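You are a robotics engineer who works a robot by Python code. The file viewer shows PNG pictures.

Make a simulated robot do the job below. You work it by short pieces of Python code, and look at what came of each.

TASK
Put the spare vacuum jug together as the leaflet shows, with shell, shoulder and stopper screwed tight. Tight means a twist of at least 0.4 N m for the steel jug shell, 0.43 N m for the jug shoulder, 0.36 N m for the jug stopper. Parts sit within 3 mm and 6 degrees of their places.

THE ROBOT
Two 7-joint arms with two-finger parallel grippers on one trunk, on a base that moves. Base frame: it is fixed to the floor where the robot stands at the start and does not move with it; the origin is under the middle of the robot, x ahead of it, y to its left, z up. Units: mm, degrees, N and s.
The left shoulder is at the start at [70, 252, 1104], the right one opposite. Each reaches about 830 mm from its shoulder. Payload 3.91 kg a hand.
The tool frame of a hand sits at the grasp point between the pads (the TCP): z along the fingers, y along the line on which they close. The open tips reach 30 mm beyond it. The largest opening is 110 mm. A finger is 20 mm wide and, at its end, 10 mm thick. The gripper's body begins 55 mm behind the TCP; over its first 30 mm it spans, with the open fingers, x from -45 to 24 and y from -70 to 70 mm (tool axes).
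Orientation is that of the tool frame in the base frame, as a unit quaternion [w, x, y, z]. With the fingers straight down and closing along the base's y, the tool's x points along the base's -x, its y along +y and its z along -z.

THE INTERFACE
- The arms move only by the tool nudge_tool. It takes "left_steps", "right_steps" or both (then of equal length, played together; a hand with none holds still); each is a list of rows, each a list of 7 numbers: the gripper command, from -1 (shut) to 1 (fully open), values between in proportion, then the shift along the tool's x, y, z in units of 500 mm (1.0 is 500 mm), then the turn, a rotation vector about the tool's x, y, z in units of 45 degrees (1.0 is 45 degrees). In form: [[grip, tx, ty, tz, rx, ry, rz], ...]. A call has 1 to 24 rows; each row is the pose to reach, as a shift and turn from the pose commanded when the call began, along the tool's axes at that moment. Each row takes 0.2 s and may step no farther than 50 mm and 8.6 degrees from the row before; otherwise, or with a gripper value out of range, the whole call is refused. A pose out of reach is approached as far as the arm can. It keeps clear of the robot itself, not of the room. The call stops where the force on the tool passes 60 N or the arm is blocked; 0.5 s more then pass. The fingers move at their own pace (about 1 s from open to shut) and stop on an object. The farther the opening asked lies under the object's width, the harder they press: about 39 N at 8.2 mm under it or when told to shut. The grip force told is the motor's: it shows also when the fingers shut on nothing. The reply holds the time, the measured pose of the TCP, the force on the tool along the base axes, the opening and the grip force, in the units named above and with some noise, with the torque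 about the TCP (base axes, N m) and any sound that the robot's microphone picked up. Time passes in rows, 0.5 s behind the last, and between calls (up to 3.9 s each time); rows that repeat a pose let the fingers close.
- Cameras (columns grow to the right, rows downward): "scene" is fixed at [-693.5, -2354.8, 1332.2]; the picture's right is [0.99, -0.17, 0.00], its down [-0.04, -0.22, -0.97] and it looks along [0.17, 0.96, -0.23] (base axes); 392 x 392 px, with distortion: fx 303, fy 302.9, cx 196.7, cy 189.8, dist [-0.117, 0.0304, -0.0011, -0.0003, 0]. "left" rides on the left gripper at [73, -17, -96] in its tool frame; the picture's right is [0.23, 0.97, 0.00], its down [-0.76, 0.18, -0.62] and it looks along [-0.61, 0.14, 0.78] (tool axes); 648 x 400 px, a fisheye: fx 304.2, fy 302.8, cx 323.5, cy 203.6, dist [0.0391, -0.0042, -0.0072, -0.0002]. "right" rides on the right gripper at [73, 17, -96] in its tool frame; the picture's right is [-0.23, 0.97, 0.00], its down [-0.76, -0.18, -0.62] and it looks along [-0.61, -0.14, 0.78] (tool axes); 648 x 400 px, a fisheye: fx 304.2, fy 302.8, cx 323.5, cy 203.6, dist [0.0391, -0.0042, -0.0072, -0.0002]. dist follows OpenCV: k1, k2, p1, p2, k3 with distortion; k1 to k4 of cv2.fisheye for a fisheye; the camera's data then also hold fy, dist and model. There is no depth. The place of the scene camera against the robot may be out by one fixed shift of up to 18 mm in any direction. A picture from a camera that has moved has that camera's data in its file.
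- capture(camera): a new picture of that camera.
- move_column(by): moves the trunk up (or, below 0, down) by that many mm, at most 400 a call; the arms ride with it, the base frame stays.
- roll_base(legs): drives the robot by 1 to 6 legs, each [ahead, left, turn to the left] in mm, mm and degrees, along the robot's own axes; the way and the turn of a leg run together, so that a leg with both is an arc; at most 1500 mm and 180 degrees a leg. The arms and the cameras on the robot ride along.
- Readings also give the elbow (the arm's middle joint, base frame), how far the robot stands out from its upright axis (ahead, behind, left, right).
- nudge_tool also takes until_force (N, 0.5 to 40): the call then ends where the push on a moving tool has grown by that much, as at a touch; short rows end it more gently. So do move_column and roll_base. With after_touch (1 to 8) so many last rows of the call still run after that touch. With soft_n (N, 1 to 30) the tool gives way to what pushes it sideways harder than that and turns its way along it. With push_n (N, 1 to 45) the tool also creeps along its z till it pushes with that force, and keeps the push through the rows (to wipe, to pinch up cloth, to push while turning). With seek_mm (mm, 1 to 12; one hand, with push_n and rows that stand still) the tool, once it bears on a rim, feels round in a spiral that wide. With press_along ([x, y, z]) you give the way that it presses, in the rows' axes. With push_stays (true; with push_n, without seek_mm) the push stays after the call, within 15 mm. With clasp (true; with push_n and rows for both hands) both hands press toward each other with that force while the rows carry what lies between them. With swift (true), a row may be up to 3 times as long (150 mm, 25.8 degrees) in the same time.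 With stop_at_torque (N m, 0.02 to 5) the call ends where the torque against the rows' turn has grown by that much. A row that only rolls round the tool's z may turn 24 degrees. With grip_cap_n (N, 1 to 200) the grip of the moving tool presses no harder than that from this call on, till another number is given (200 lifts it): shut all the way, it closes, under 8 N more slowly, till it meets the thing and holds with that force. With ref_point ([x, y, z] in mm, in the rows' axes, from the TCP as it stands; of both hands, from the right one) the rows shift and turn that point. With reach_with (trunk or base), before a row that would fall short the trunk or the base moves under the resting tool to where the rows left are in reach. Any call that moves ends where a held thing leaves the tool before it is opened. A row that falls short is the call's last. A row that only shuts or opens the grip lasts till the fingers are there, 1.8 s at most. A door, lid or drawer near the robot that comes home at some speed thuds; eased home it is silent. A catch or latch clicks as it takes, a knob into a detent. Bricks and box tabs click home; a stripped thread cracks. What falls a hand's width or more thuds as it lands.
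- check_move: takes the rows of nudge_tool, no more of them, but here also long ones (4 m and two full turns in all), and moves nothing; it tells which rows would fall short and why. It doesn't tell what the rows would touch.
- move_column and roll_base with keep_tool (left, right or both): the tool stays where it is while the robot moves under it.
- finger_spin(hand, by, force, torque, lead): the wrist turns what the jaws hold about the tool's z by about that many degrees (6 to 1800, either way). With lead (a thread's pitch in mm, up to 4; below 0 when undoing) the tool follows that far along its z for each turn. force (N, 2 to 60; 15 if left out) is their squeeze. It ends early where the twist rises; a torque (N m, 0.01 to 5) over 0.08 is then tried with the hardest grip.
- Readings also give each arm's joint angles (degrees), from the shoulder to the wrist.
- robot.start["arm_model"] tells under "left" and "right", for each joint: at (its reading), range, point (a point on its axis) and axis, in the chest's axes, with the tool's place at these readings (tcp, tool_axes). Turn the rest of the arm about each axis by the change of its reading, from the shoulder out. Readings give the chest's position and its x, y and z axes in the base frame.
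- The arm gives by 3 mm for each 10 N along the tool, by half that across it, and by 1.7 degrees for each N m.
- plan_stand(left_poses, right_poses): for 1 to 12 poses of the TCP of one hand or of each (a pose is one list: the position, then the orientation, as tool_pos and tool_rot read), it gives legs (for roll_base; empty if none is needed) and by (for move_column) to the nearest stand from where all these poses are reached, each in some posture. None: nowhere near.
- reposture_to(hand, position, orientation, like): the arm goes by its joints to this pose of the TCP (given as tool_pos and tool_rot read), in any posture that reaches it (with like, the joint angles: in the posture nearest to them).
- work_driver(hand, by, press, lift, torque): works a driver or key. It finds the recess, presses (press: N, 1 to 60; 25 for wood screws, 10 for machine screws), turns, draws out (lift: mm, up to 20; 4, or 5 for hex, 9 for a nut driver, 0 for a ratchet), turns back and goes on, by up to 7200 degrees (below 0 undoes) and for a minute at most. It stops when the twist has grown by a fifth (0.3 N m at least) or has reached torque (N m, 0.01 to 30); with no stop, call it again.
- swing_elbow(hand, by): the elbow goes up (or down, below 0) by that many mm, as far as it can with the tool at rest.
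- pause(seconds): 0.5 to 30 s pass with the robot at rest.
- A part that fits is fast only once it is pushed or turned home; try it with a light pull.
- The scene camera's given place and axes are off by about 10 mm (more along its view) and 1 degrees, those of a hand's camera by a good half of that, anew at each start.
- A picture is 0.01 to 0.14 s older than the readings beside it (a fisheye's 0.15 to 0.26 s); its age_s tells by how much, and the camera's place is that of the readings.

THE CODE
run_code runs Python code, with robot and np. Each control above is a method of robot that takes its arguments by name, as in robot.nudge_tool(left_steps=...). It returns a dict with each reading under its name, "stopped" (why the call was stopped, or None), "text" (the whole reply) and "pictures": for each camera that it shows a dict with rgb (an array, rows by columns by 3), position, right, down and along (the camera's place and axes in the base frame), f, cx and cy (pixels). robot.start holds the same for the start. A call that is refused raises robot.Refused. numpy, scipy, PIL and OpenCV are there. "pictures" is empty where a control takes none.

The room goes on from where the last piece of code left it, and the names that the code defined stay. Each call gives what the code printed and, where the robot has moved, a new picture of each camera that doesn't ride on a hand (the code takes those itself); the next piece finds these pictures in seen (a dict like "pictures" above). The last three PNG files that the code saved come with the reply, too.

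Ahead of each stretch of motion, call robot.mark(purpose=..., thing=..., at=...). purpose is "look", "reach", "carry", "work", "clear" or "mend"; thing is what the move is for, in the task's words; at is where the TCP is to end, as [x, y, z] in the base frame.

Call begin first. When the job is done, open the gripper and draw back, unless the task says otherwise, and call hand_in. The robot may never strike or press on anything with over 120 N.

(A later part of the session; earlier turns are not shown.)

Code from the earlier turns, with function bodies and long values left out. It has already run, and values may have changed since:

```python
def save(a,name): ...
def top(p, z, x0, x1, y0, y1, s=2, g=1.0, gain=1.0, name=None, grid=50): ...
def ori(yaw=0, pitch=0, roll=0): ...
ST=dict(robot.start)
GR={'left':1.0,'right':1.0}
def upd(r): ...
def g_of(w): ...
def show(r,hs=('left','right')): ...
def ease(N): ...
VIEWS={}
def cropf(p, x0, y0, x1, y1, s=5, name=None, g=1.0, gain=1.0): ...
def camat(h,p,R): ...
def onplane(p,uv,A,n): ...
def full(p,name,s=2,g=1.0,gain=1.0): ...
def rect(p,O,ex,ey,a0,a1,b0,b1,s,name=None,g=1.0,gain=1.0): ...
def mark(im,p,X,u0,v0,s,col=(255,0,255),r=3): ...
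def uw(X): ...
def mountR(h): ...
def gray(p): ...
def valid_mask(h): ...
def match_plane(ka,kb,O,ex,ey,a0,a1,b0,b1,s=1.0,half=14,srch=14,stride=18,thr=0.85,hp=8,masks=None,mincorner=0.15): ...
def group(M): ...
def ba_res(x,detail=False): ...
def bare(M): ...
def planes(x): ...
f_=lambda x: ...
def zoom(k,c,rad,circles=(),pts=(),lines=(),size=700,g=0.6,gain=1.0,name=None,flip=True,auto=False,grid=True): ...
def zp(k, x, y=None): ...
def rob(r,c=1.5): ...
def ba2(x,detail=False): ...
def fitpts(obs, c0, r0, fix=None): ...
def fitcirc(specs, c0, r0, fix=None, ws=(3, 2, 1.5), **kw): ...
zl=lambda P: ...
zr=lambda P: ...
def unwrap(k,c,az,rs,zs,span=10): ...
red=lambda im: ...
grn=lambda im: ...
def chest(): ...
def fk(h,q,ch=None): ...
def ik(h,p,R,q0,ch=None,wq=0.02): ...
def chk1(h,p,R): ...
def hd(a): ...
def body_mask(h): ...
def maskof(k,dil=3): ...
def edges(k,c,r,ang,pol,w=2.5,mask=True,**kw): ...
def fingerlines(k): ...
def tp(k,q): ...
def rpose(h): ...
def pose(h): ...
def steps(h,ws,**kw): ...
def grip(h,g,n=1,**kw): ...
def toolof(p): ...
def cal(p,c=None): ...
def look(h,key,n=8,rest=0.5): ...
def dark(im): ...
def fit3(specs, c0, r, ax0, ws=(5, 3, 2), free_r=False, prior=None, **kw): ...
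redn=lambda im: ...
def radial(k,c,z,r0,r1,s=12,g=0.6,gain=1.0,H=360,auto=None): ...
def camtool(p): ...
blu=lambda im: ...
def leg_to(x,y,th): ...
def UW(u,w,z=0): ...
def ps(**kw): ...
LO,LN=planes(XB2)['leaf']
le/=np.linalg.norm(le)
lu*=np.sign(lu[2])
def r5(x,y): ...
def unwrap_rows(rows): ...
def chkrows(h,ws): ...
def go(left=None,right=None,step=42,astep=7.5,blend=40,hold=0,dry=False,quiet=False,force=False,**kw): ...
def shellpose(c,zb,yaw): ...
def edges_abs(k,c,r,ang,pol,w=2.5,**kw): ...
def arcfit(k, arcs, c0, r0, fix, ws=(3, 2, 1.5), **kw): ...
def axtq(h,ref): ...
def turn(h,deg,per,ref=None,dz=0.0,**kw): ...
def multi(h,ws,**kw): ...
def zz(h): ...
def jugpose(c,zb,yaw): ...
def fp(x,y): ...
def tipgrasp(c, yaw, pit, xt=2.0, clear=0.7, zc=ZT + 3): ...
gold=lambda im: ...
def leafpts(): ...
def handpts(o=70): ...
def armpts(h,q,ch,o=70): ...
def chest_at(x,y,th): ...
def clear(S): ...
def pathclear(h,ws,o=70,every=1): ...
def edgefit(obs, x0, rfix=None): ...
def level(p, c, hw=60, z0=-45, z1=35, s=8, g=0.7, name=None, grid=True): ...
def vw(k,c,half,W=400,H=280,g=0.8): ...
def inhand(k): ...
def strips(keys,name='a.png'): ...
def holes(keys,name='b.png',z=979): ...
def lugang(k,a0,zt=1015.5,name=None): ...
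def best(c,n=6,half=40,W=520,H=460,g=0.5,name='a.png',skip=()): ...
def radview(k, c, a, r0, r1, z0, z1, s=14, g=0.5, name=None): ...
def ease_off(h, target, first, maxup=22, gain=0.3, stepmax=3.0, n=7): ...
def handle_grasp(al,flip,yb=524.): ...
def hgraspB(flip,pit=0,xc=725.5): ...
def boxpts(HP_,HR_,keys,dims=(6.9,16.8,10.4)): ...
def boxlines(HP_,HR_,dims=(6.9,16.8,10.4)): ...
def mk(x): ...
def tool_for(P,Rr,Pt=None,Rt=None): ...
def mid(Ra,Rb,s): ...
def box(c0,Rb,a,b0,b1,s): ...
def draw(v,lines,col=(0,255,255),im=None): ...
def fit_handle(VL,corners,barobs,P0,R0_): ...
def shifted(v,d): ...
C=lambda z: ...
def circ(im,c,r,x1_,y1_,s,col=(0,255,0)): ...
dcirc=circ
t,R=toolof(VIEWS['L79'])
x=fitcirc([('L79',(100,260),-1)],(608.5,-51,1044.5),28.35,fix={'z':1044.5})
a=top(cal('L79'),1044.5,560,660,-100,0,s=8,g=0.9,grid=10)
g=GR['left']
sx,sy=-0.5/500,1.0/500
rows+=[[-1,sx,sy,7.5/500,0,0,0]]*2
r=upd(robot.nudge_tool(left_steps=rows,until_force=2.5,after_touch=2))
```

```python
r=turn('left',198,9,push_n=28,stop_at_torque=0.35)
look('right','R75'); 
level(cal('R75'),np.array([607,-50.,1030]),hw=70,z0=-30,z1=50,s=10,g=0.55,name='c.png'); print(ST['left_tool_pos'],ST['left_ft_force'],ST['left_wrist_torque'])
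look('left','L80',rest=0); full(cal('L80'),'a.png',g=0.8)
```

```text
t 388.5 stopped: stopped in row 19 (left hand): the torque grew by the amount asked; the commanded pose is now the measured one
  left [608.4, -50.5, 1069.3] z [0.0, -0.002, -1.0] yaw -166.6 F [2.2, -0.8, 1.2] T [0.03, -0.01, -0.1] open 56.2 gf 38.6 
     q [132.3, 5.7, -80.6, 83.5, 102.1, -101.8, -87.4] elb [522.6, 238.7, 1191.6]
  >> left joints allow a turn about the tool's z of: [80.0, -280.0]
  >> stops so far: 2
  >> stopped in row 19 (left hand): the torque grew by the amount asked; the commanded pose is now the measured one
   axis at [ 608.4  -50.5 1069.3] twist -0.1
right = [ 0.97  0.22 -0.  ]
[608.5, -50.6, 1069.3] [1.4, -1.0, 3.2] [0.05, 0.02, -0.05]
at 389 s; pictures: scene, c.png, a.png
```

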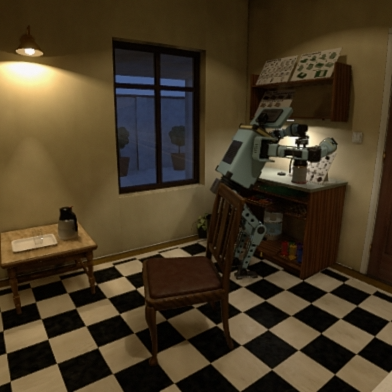

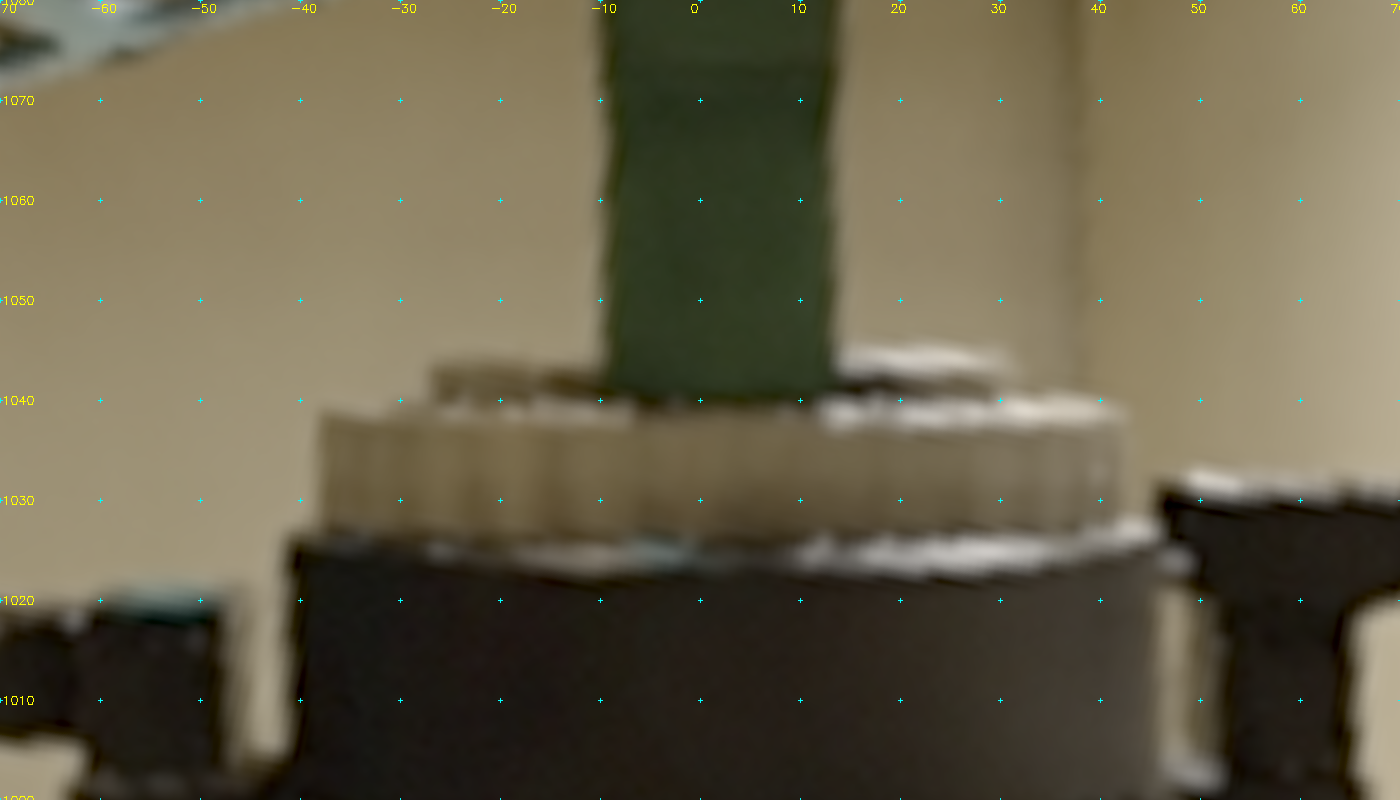

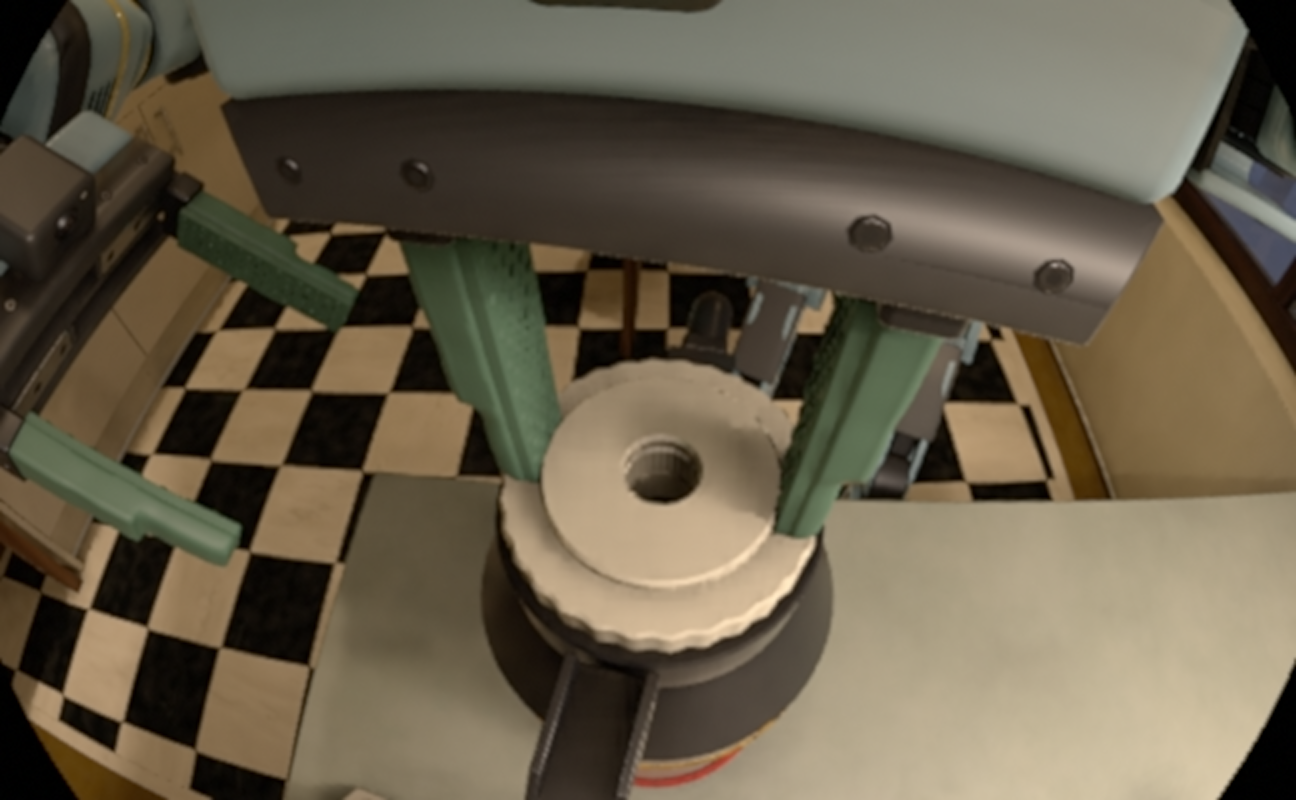

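```python
rows=[[-1,0,0,0,0,0,0]]*3+[[-1,0,0,0,0,0,a/45] for a in (1,2,3,4,4,4,4)]
r=upd(robot.nudge_tool(left_steps=rows,push_n=28)); show(r,('left',)); print(r['text'])
```

```text
t 391.3 stopped: None
  left [606.2, -51.1, 1070.3] z [0.002, -0.002, -1.0] yaw -169.1 F [0.9, -1.9, 30.0] T [0.17, 0.3, 0.57] open 56.2 gf 38.4 
     q [131.8, 5.7, -80.2, 83.7, 101.6, -102.1, -89.9] elb [524.5, 235.6, 1190.2]
  >> left joints allow a turn about the tool's z of: [80.0, -280.0]
  >> stops so far: 2
time: 391.3
left_tool_pos: [606.2, -51.1, 1070.3]
left_tool_rot: [0.001, 0.995, 0.095, 0.001]
left_ft_force: [0.9, -1.9, 30.0]
left_mean force: [-0.41, -2.2, 27.94]
left_wrist_torque: [0.17, 0.3, 0.57]
left_opening: 56.2
left_grip_force: 38.4
left_joint angles: [131.8, 5.7, -80.2, 83.7, 101.6, -102.1, -89.9]
left_elbow: [524.5, 235.6, 1190.2]
right_tool_pos: [645.3, -196.0, 1042.1]
right_tool_rot: [-0.248, 0.743, -0.504, -0.363]
right_ft_force: [0.3, 0.4, -0.5]
right_mean force: [0.17, -0.13, -0.08]
right_wrist_torque: [0.01, -0.01, 0.01]
right_opening: 87.9
right_grip_force: 0.0
right_joint angles: [113.7, 49.2, -74.1, 89.1, 135.4, -83.3, -69.3]
right_elbow: [451.6, -506.9, 1094.2]
left joints allow a turn about the tool's z of: [80.0, -280.0]
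trunk travel left (down, up): [-374.0, 140.0]
robot x, y, heading: [132.1, -23.9, 0.9]
stands out: [619.0, 301.0, 320.0, 560.0]
chest position: [185.3, -26.4, 1119.7]
chest axes: [[0.875, 0.0161, -0.4838], [-0.0183, 0.9998, 0.0002], [0.4837, 0.0087, 0.8752]]
stops so far: 2
at 391 s; pictures: scene
```

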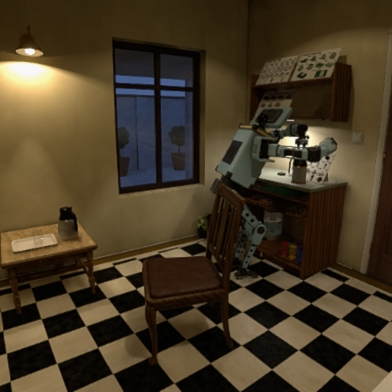

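```python
V=best(np.array([555,665,806.]),n=6,half=35,g=0.9)
```

```text
[(184, 'L60', [690.0, 669.0, 930.0]), (208, 'L39', [404.0, 686.0, 947.0]), (213, 'L59', [690.0, 676.0, 971.0]), (216, 'L40', [448.0, 620.0, 988.0]), (247, 'L3', [491.0, 494.0, 972.0]), (270, 'L10', [356.0, 727.0, 979.0])]
at 391 s; pictures: a.png
```

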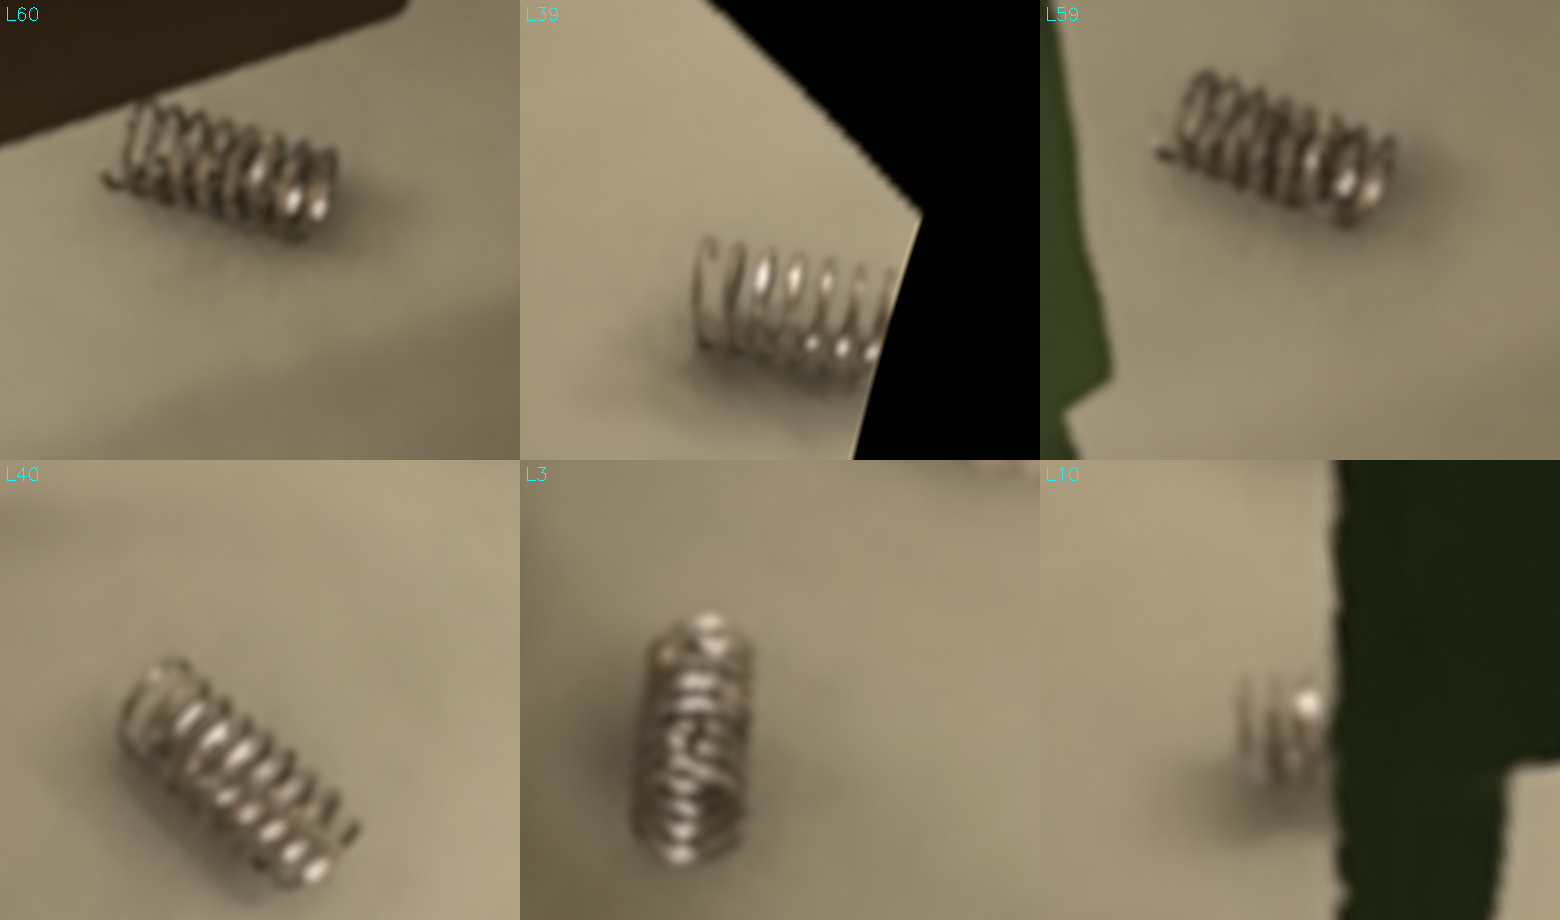

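```python
ims=[top(cal(k),806.5,520,590,630,700,s=7,g=0.9,grid=10) for k in ('L60','L59','L40','L3','L39','L2')if k in VIEWS]
while len(ims)%3: ims.append(ims[0]*0)
save(np.vstack([np.hstack(ims[i:i+3]) for i in range(0,len(ims),3)]),'b.png')
V=best(np.array([630,305,820.]),n=6,half=55,g=0.5,name='a.png')
# leaflet steps 15..18 and the view from above
ims=[]
for k,(a0,a1,b0,b1) in (('R71',(60,290,0,150)),('R2',(-130,290,0,150))):
    ims.append(rect(cal(k),LO,le,lu,a0,a1,b0,b1,1500/(a1-a0) if k=='R2' else 5,g=1.0))
W_=max(i.shape[1] for i in ims); save(np.vstack([np.pad(i,((0,0),(0,W_-i.shape[1]),(0,0))) for i in ims]),'c.png')
```

```text
[(241, 'L7', [505.0, 446.0, 970.0]), (306, 'L20', [652.0, 481.0, 1070.0]), (352, 'L12', [438.0, 317.0, 1115.0]), (354, 'L19', [485.0, 507.0, 1071.0]), (355, 'L48', [502.0, 202.0, 1134.0]), (362, 'L38', [522.0, 104.0, 1101.0])]
at 391 s; pictures: b.png, a.png, c.png
```

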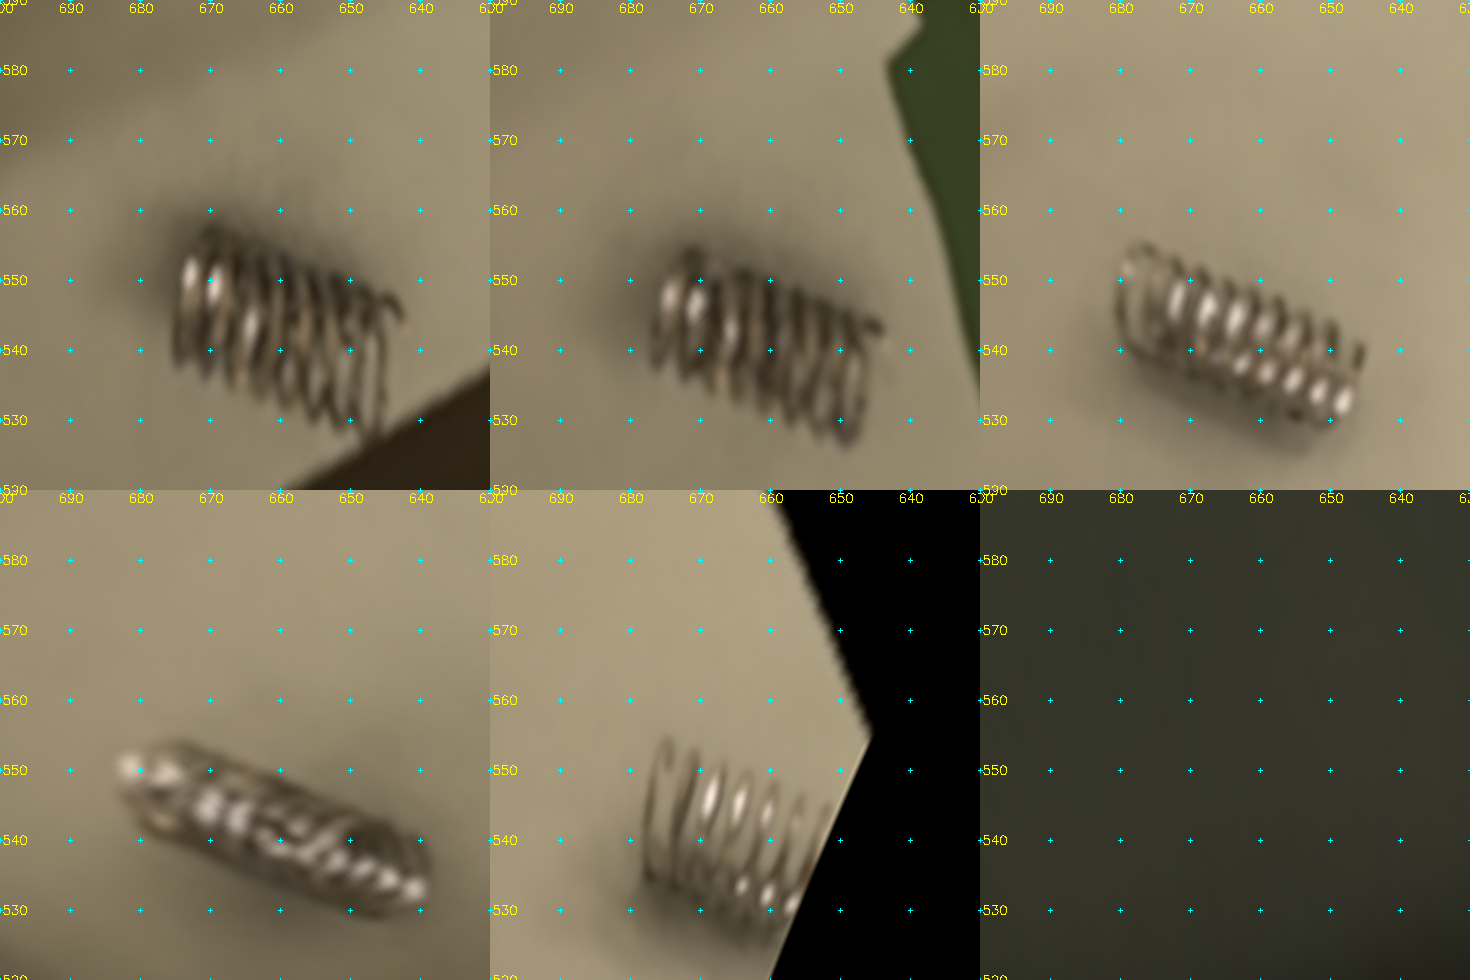

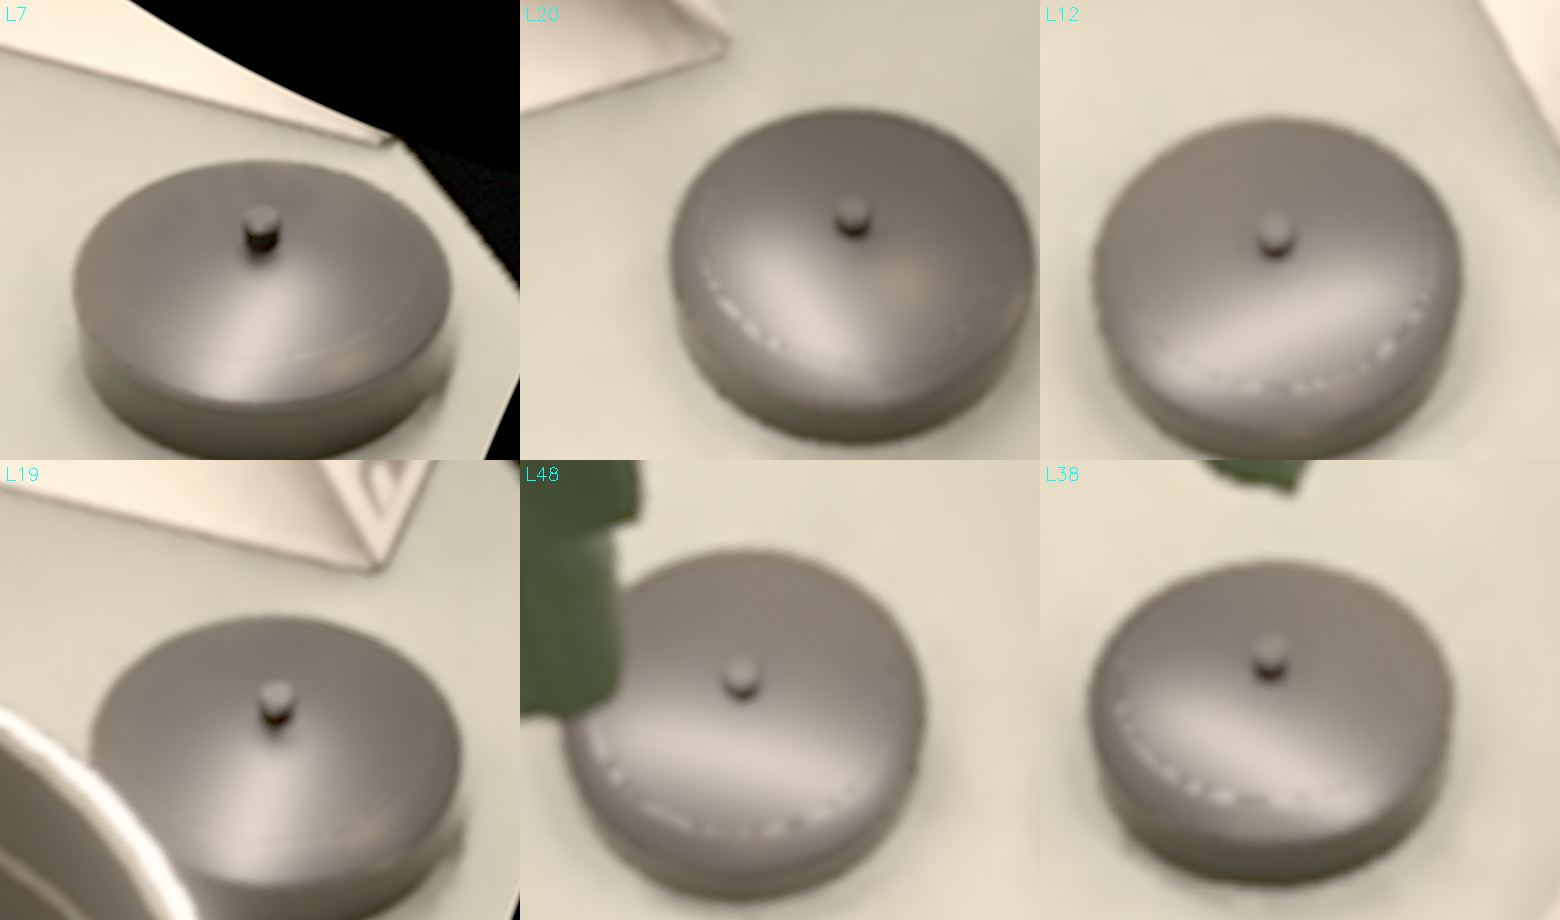

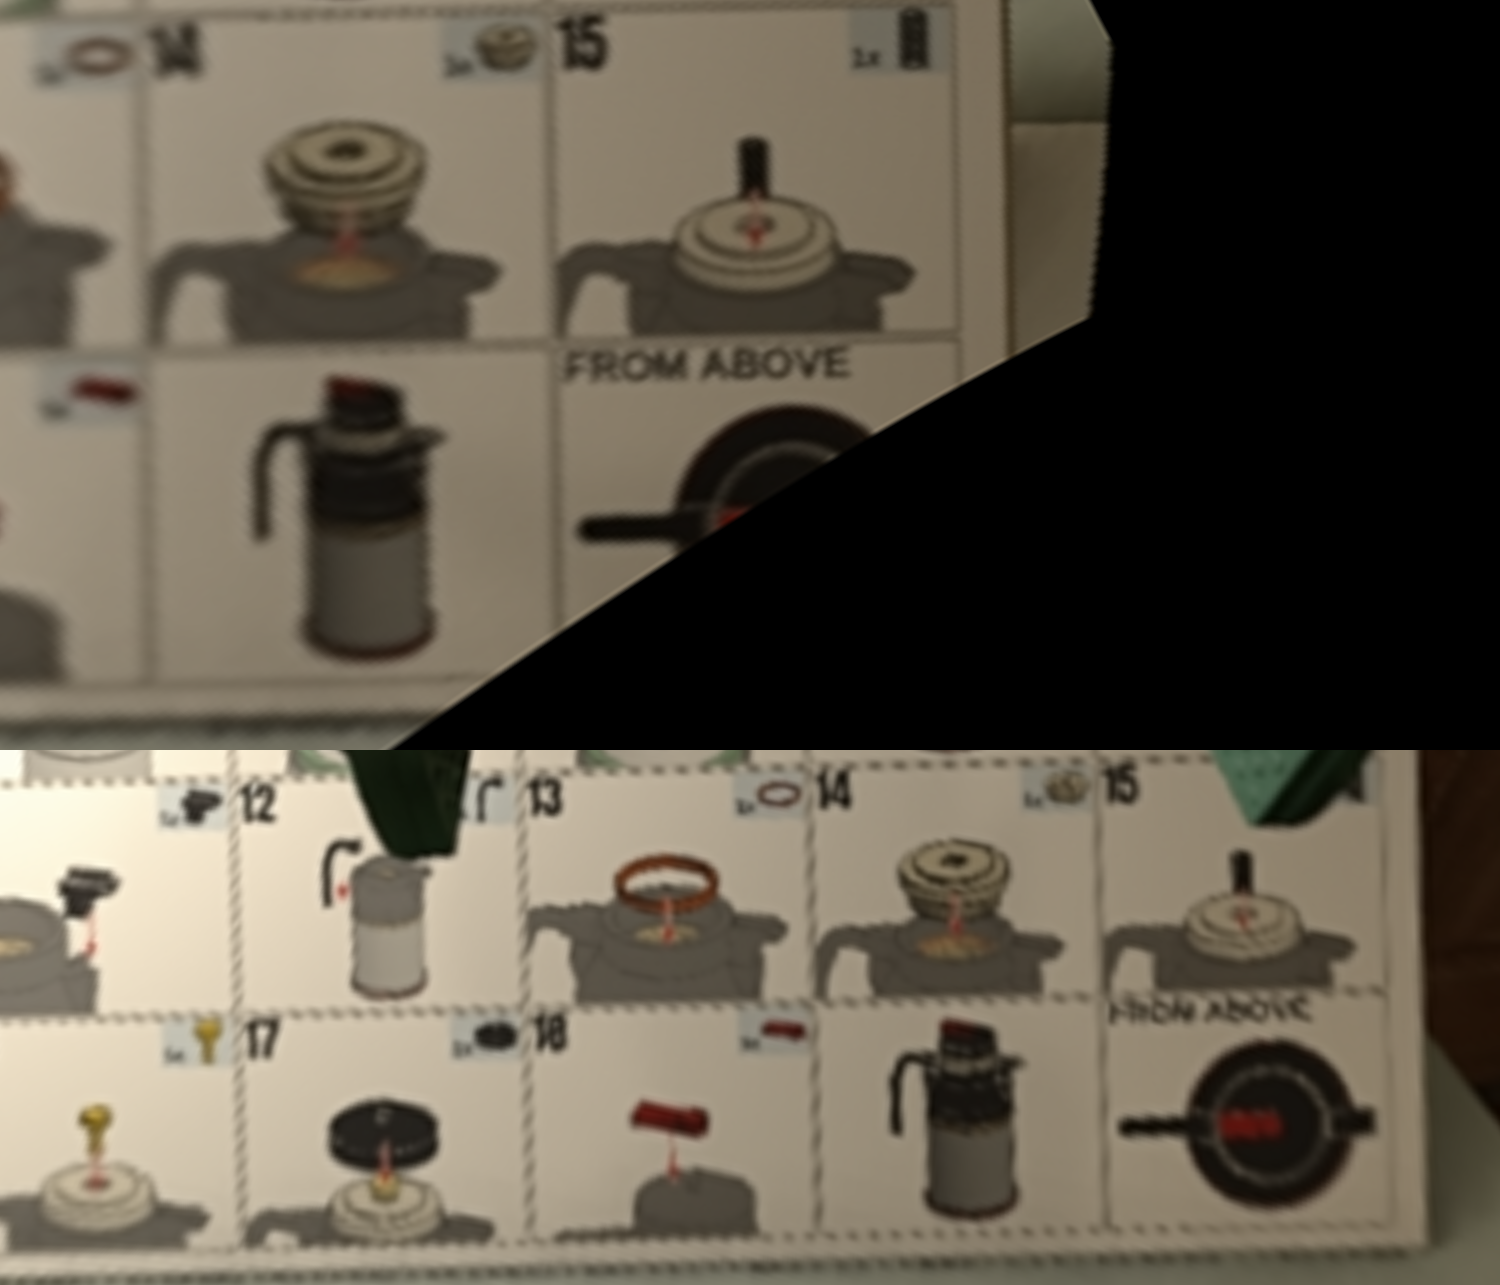

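```python
SC=np.array([541.5,661.5,805.8]); sa=hd(68)
def spring_grasp(SC,hdg,pit=45,s0=4.5,L=29,gap=0.8):
    a=hd(hdg); R=ori(hdg+180,-pit)
    cs=[np.array([x,0,30.]) for x in (-9.5,9.5)]; c=min(cs,key=lambda c:(R@c)[2])
    C1=SC+a*(s0-L/2); C1[2]=799+gap
    return C1-R@c,R
PS,RSg=spring_grasp(SC,68); print(PS,RSg[:,2])
pre=PS-RSg[:,2]*12+np.array([0,0,28.])
t,R=rpose('left')
wl=[(t+np.array([0,0,25.]),R,g_of(70)),(np.array([590,150,1090.]),ori(205,-8),g_of(55)),(np.array([540,480,960.]),ori(235,-35),g_of(40)),(pre,RSg,g_of(34)),(PS,RSg,g_of(30))]
pathclear('left',wl)
print(go(left=wl,dry=True)['text'])
```

```text
[532.32 638.79 827.73] [ 0.26  0.66 -0.71]
[ 606.  -51. 1075.] [195. 341. 246.  45.] [ 132.    6.  -80.   84.  102. -102.  -90.] 0.0
[ 606.  -51. 1083.] [200. 341. 254.  53.] [ 133.    6.  -79.   83.  103. -103.  -90.] 0.0
[ 606.  -46. 1090.] [203. 340. 261.  60.] [ 133.    6.  -79.   83.  103. -104.  -90.] 0.0
[ 603.  -17. 1094.] [205. 336. 265.  64.] [ 134.   11.  -79.   89.  103. -104.  -87.] 0.0
[ 600.   24. 1093.] [202. 331. 264.  63.] [ 134.   18.  -79.   95.  103. -105.  -85.] 0.0
[ 597.   65. 1092.] [198. 325. 263.  66.] [ 134.   25.  -78.  101.  103. -105.  -83.] 0.0
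[ 594.  106. 1091.] [194. 317. 262.  88.] [ 134.   31.  -78.  106.  102. -106.  -82.] 0.0
[ 590.  146. 1087.] [188. 309. 258. 120.] [ 134.   38.  -78.  111.  101. -106.  -82.] 0.0
[ 584.  186. 1076.] [176. 306. 246. 152.] [ 133.   45.  -79.  116.   98. -106.  -81.] 0.0
[ 579.  223. 1061.] [164. 304. 231. 171.] [ 133.   51.  -80.  120.   94. -106.  -81.] 0.0
[ 573.  261. 1046.] [153. 302. 216. 190.] [ 132.   57.  -82.  124.   90. -106.  -81.] 0.0
[ 568.  299. 1032.] [153. 301. 201. 215.] [ 130.   63.  -83.  127.   85. -106.  -82.] 0.0
[ 562.  336. 1017.] [166. 299. 187. 245.] [ 129.   70.  -85.  130.   79. -104.  -83.] 0.0
[ 556.  374. 1002.] [183. 298. 172. 275.] [ 127.   76.  -87.  131.   73. -103.  -84.] 0.0
[550. 412. 987.] [196. 296. 158. 308.] [ 125.   82.  -88.  132.   67. -100.  -86.] 0.0
[545. 450. 972.] [212. 295. 144. 343.] [123.  87. -90. 131.  60. -96. -87.] 0.0
[540. 486. 955.] [227. 293. 128. 370.] [121.  91. -92. 130.  55. -92. -87.] 0.0
[537. 521. 934.] [245. 287. 107. 388.] [119.  93. -95. 127.  49. -88. -87.] 0.0
[535. 555. 912.] [265. 281.  86. 388.] [117.  95. -98. 123.  44. -83. -86.] 0.0
[532. 590. 890.] [290. 275.  64. 388.] [ 114.   95. -100.  118.   40.  -78.  -83.] 0.0
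[530. 623. 866.] [310. 269.  41. 388.] [ 112.   94. -103.  112.   36.  -74.  -79.] 0.0
[531. 636. 842.] [314. 264.  16. 388.] [ 110.   93. -106.  108.   34.  -70.  -77.] 0.0
[532. 639. 828.] [314. 262.   3. 388.] [ 109.   92. -107.  107.   33.  -68.  -75.] 0.0
23 rows: every row is in reach
every row is in reach
at 391 s; pictures: scene
```

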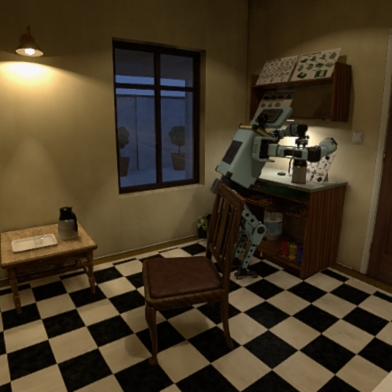

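```python
robot.mark(purpose='clear',thing='jug stopper',at=[607,-51,1095])
rows=[[-1,0,0,-6/500,0,0,-1/45],[g_of(66),0,0,-10/500,0,0,-1.5/45],[g_of(68),0,0,-13/500,0,0,-1.5/45],[g_of(68),0,0,-22/500,0,0,-1.5/45],[g_of(68),0,0,-36/500,0,0,-1.5/45]]
r=upd(robot.nudge_tool(left_steps=rows)); GR['left']=g_of(68); show(r,('left',))
look('left','L81',rest=0); look('right','R76',rest=0)
robot.mark(purpose='reach',thing='spring',at=[float(v) for v in pre])
if ST['left_tool_pos'][2]>1082:
    wl=[(np.array([590,150,1090.]),ori(205,-8),g_of(55)),(np.array([540,480,960.]),ori(235,-35),g_of(40)),(pre,RSg,g_of(34))]
    r=go(left=wl)
    look('left','L82'); full(cal('L82'),'a.png',g=0.9)
    top(cal('L82'),805.8,505,580,625,700,s=10,g=0.9,grid=10,name='b.png')
level(cal('R76'),np.array([607,-50.,1030]),hw=125,z0=-80,z1=50,s=6,g=0.55,name='c.png');
```

```text
t 392.8 stopped: None
  left [608.8, -50.9, 1091.8] z [0.0, 0.0, -1.0] yaw -168.9 F [-0.3, -0.9, 0.0] T [-0.02, -0.02, 0.0] open 67.4 gf 0.0 
     q [136.2, 5.7, -82.2, 81.7, 105.8, -101.5, -91.1] elb [517.4, 234.9, 1212.5]
  >> left joints allow a turn about the tool's z of: [80.0, -280.0]
  >> stops so far: 2
t 397.1 stopped: None
  left [529.3, 630.2, 864.3] z [0.267, 0.654, -0.708] yaw -112.2 F [-0.2, -0.6, 0.1] T [0.01, -0.03, 0.0] open 34.1 gf 0.0 
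     q [110.1, 95.2, -100.6, 112.0, 35.8, -73.2, -80.2] elb [193.0, 560.4, 1100.6]
  >> left joints allow a turn about the tool's z of: [90.0, -250.0]
  >> stops so far: 2
right = [ 0.97  0.23 -0.  ]
at 398 s; pictures: scene, a.png, b.png, c.png
```

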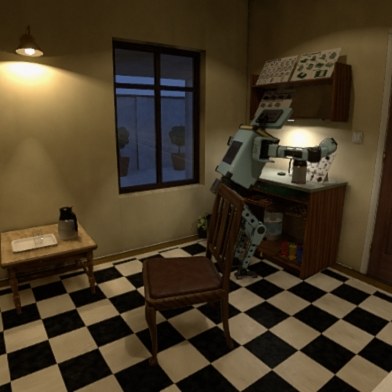

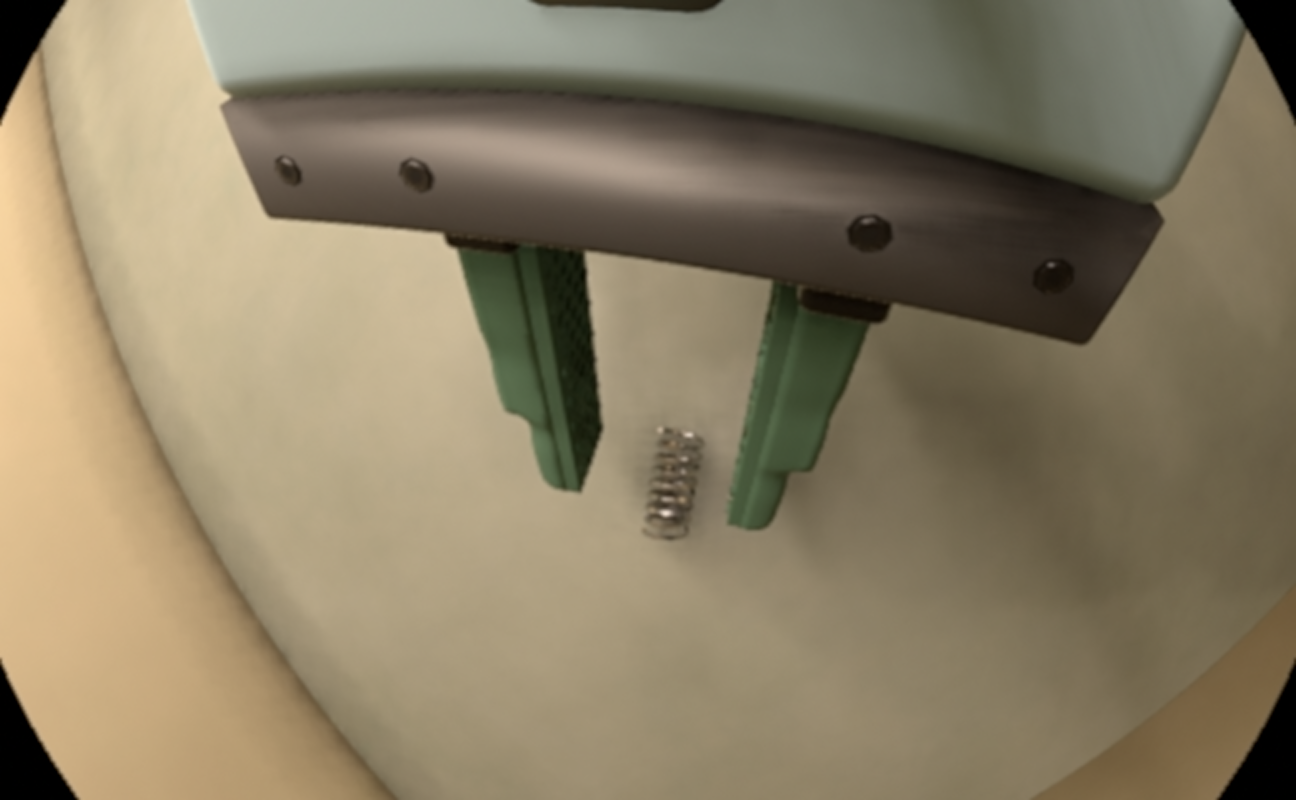

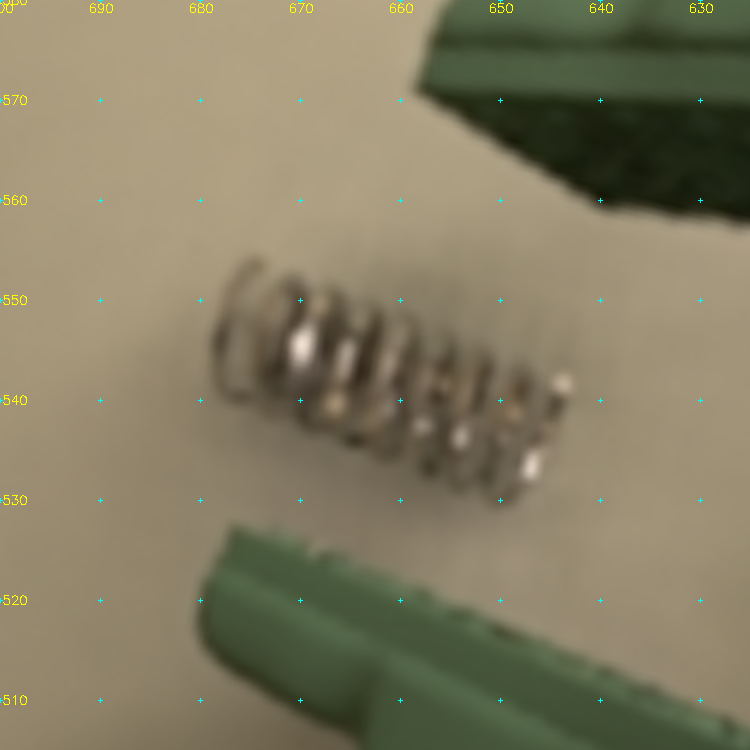

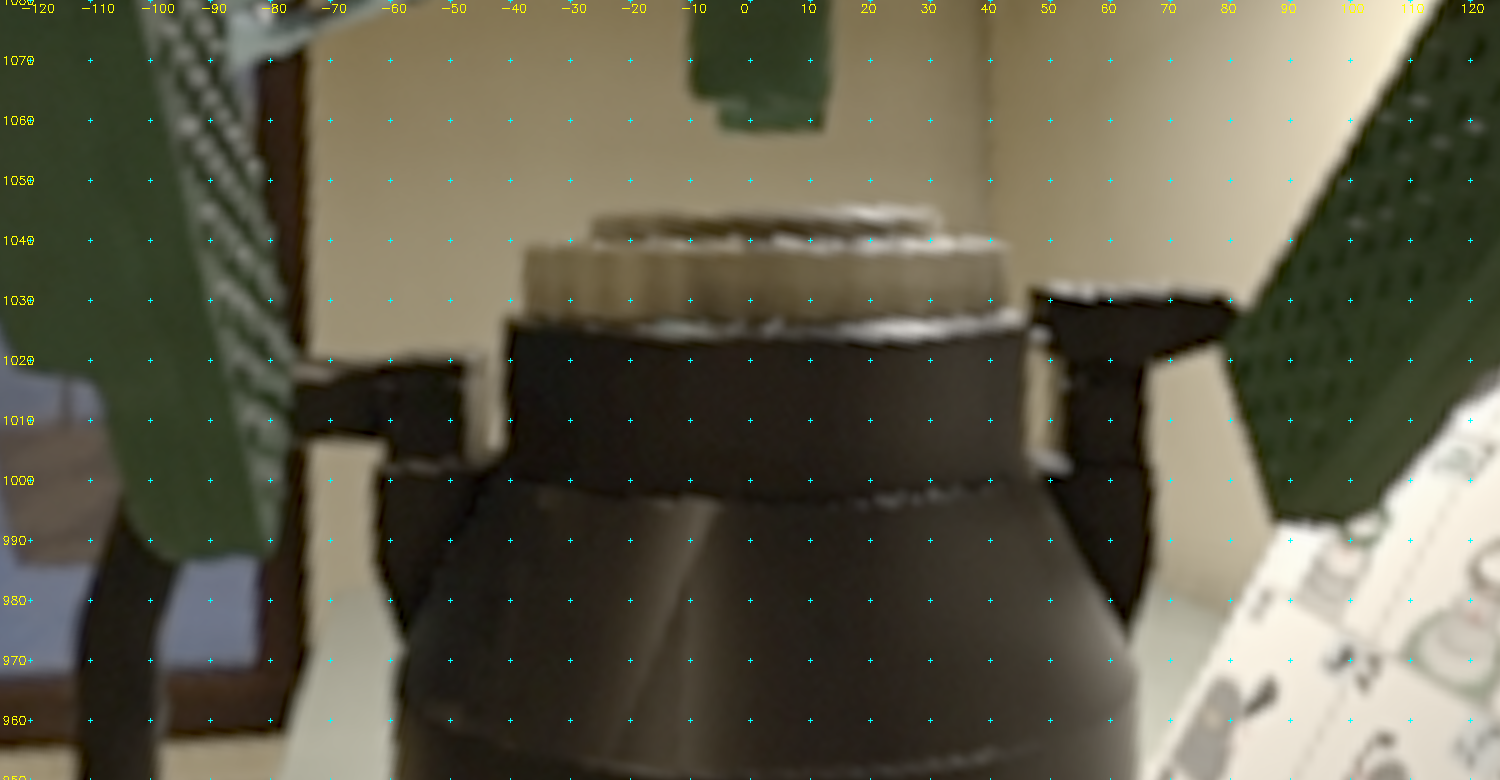

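```python
SC=np.array([541.6,661.2,806.2])
PS,RSg=spring_grasp(SC,69.5,s0=4.8,L=30,gap=0.8); print(PS)
robot.mark(purpose='reach',thing='spring',at=[float(v) for v in PS])
r=go(left=[(PS+np.array([0,0,14.]),RSg,g_of(28)),(PS,RSg,g_of(26))],step=14,blend=10,hold=1)
look('left','L83'); full(cal('L83'),'a.png',g=0.9); print(ST['left_tool_pos'],ST['left_ft_force'])
top(cal('L83'),806.2,505,580,625,700,s=10,g=0.9,grid=10,name='b.png');
```

```text
[532.95 638.07 827.73]
t 398.8 stopped: None
  left [533.8, 637.0, 829.1] z [0.245, 0.666, -0.705] yaw -110.2 F [-1.2, 0.0, 5.2] T [0.07, -0.01, -0.03] open 26.7 gf 0.0 
     q [106.3, 91.4, -103.0, 107.1, 33.4, -70.1, -74.3] elb [212.0, 559.4, 1094.9]
  >> left joints allow a turn about the tool's z of: [90.0, -240.0]
  >> stops so far: 2
[533.8, 636.9, 829.1] [-1.7, 0.6, 5.6]
at 399 s; pictures: scene, a.png, b.png
```

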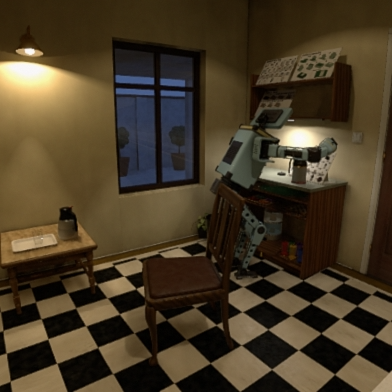

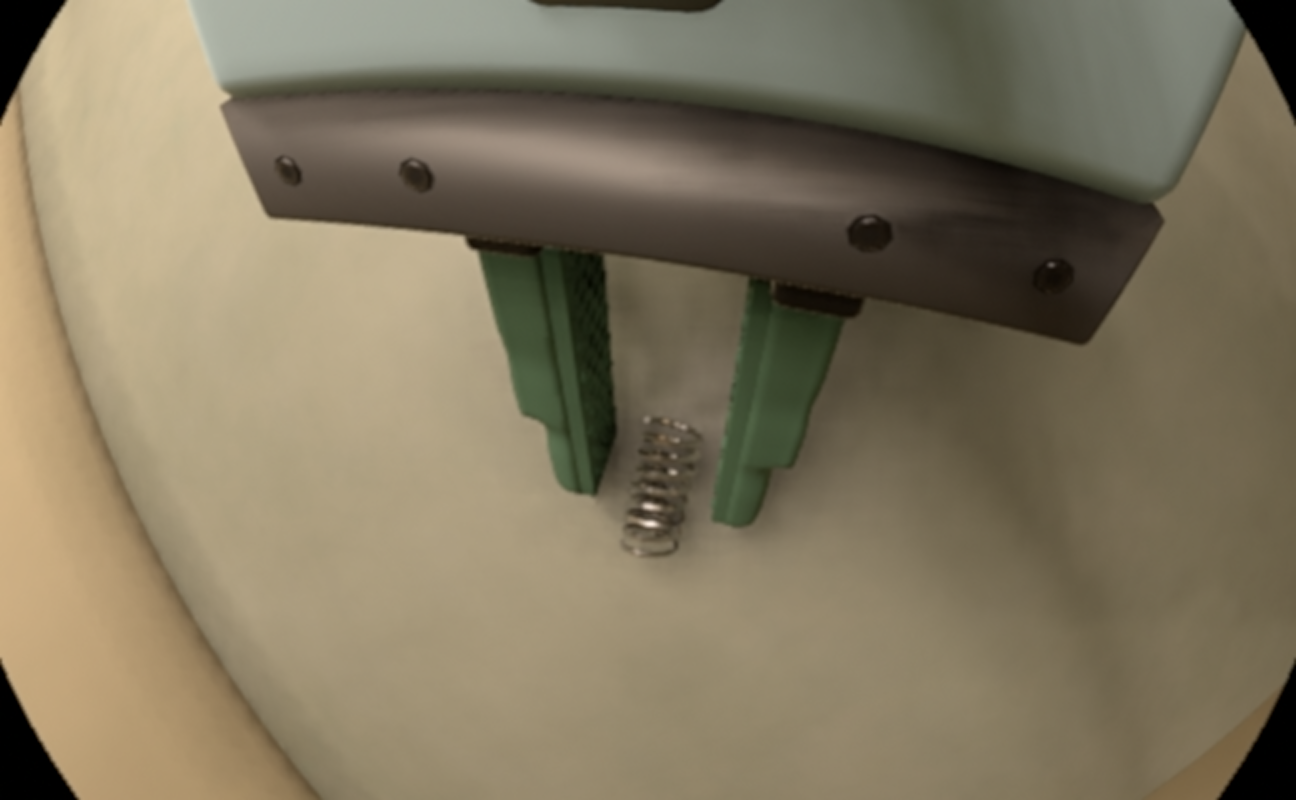

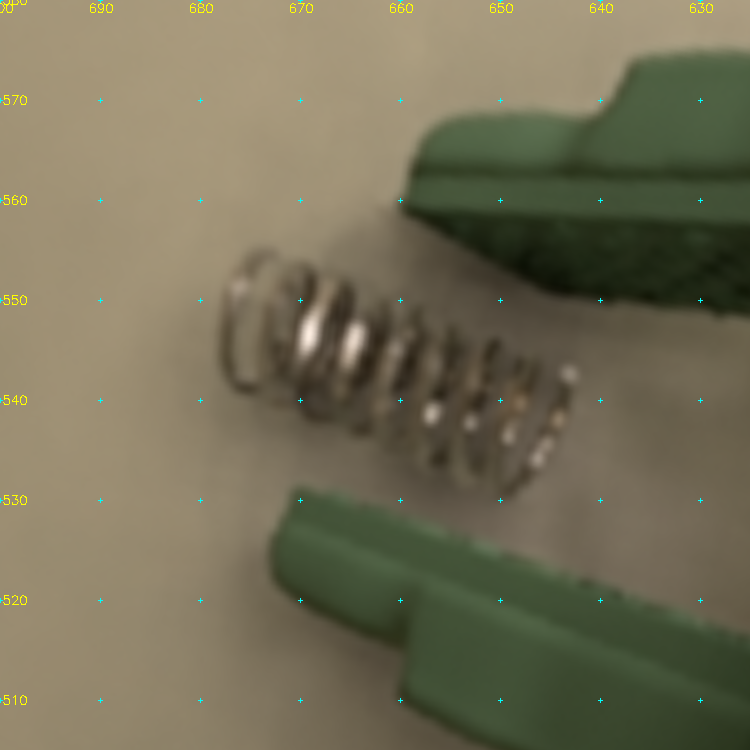

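```python
R=rpose('left')[1]; d=R.T@np.array([0,0,2.5])/500
rows=[[g_of(22),*map(float,d),0,0,0]]+[[-1,*map(float,d),0,0,0]]*5
r=upd(robot.nudge_tool(left_steps=rows,grip_cap_n=18)); GR['left']=-1; show(r,('left',))
look('left','L84',rest=0); full(cal('L84'),'a.png',g=0.9)
top(cal('L84'),806.7,505,580,625,700,s=10,g=0.9,grid=10,name='b.png'); print(toolof(VIEWS['L84']))
```

```text
t 401.2 stopped: None
  left [534.4, 638.3, 828.4] z [0.247, 0.663, -0.707] yaw -110.3 F [-0.7, -0.7, -0.3] T [0.01, -0.01, 0.0] open 14.8 gf 19.0 
     q [106.3, 91.6, -102.7, 107.2, 33.7, -70.1, -74.6] elb [212.0, 559.4, 1094.9]
  >> left joints allow a turn about the tool's z of: [90.0, -240.0]
  >> stops so far: 2
(array([534.4, 638.3, 828.4]), array([[ 0.24,  0.94,  0.25],
       [ 0.66, -0.35,  0.66],
       [ 0.71,  0.  , -0.71]]))
at 401 s; pictures: scene, a.png, b.png
```

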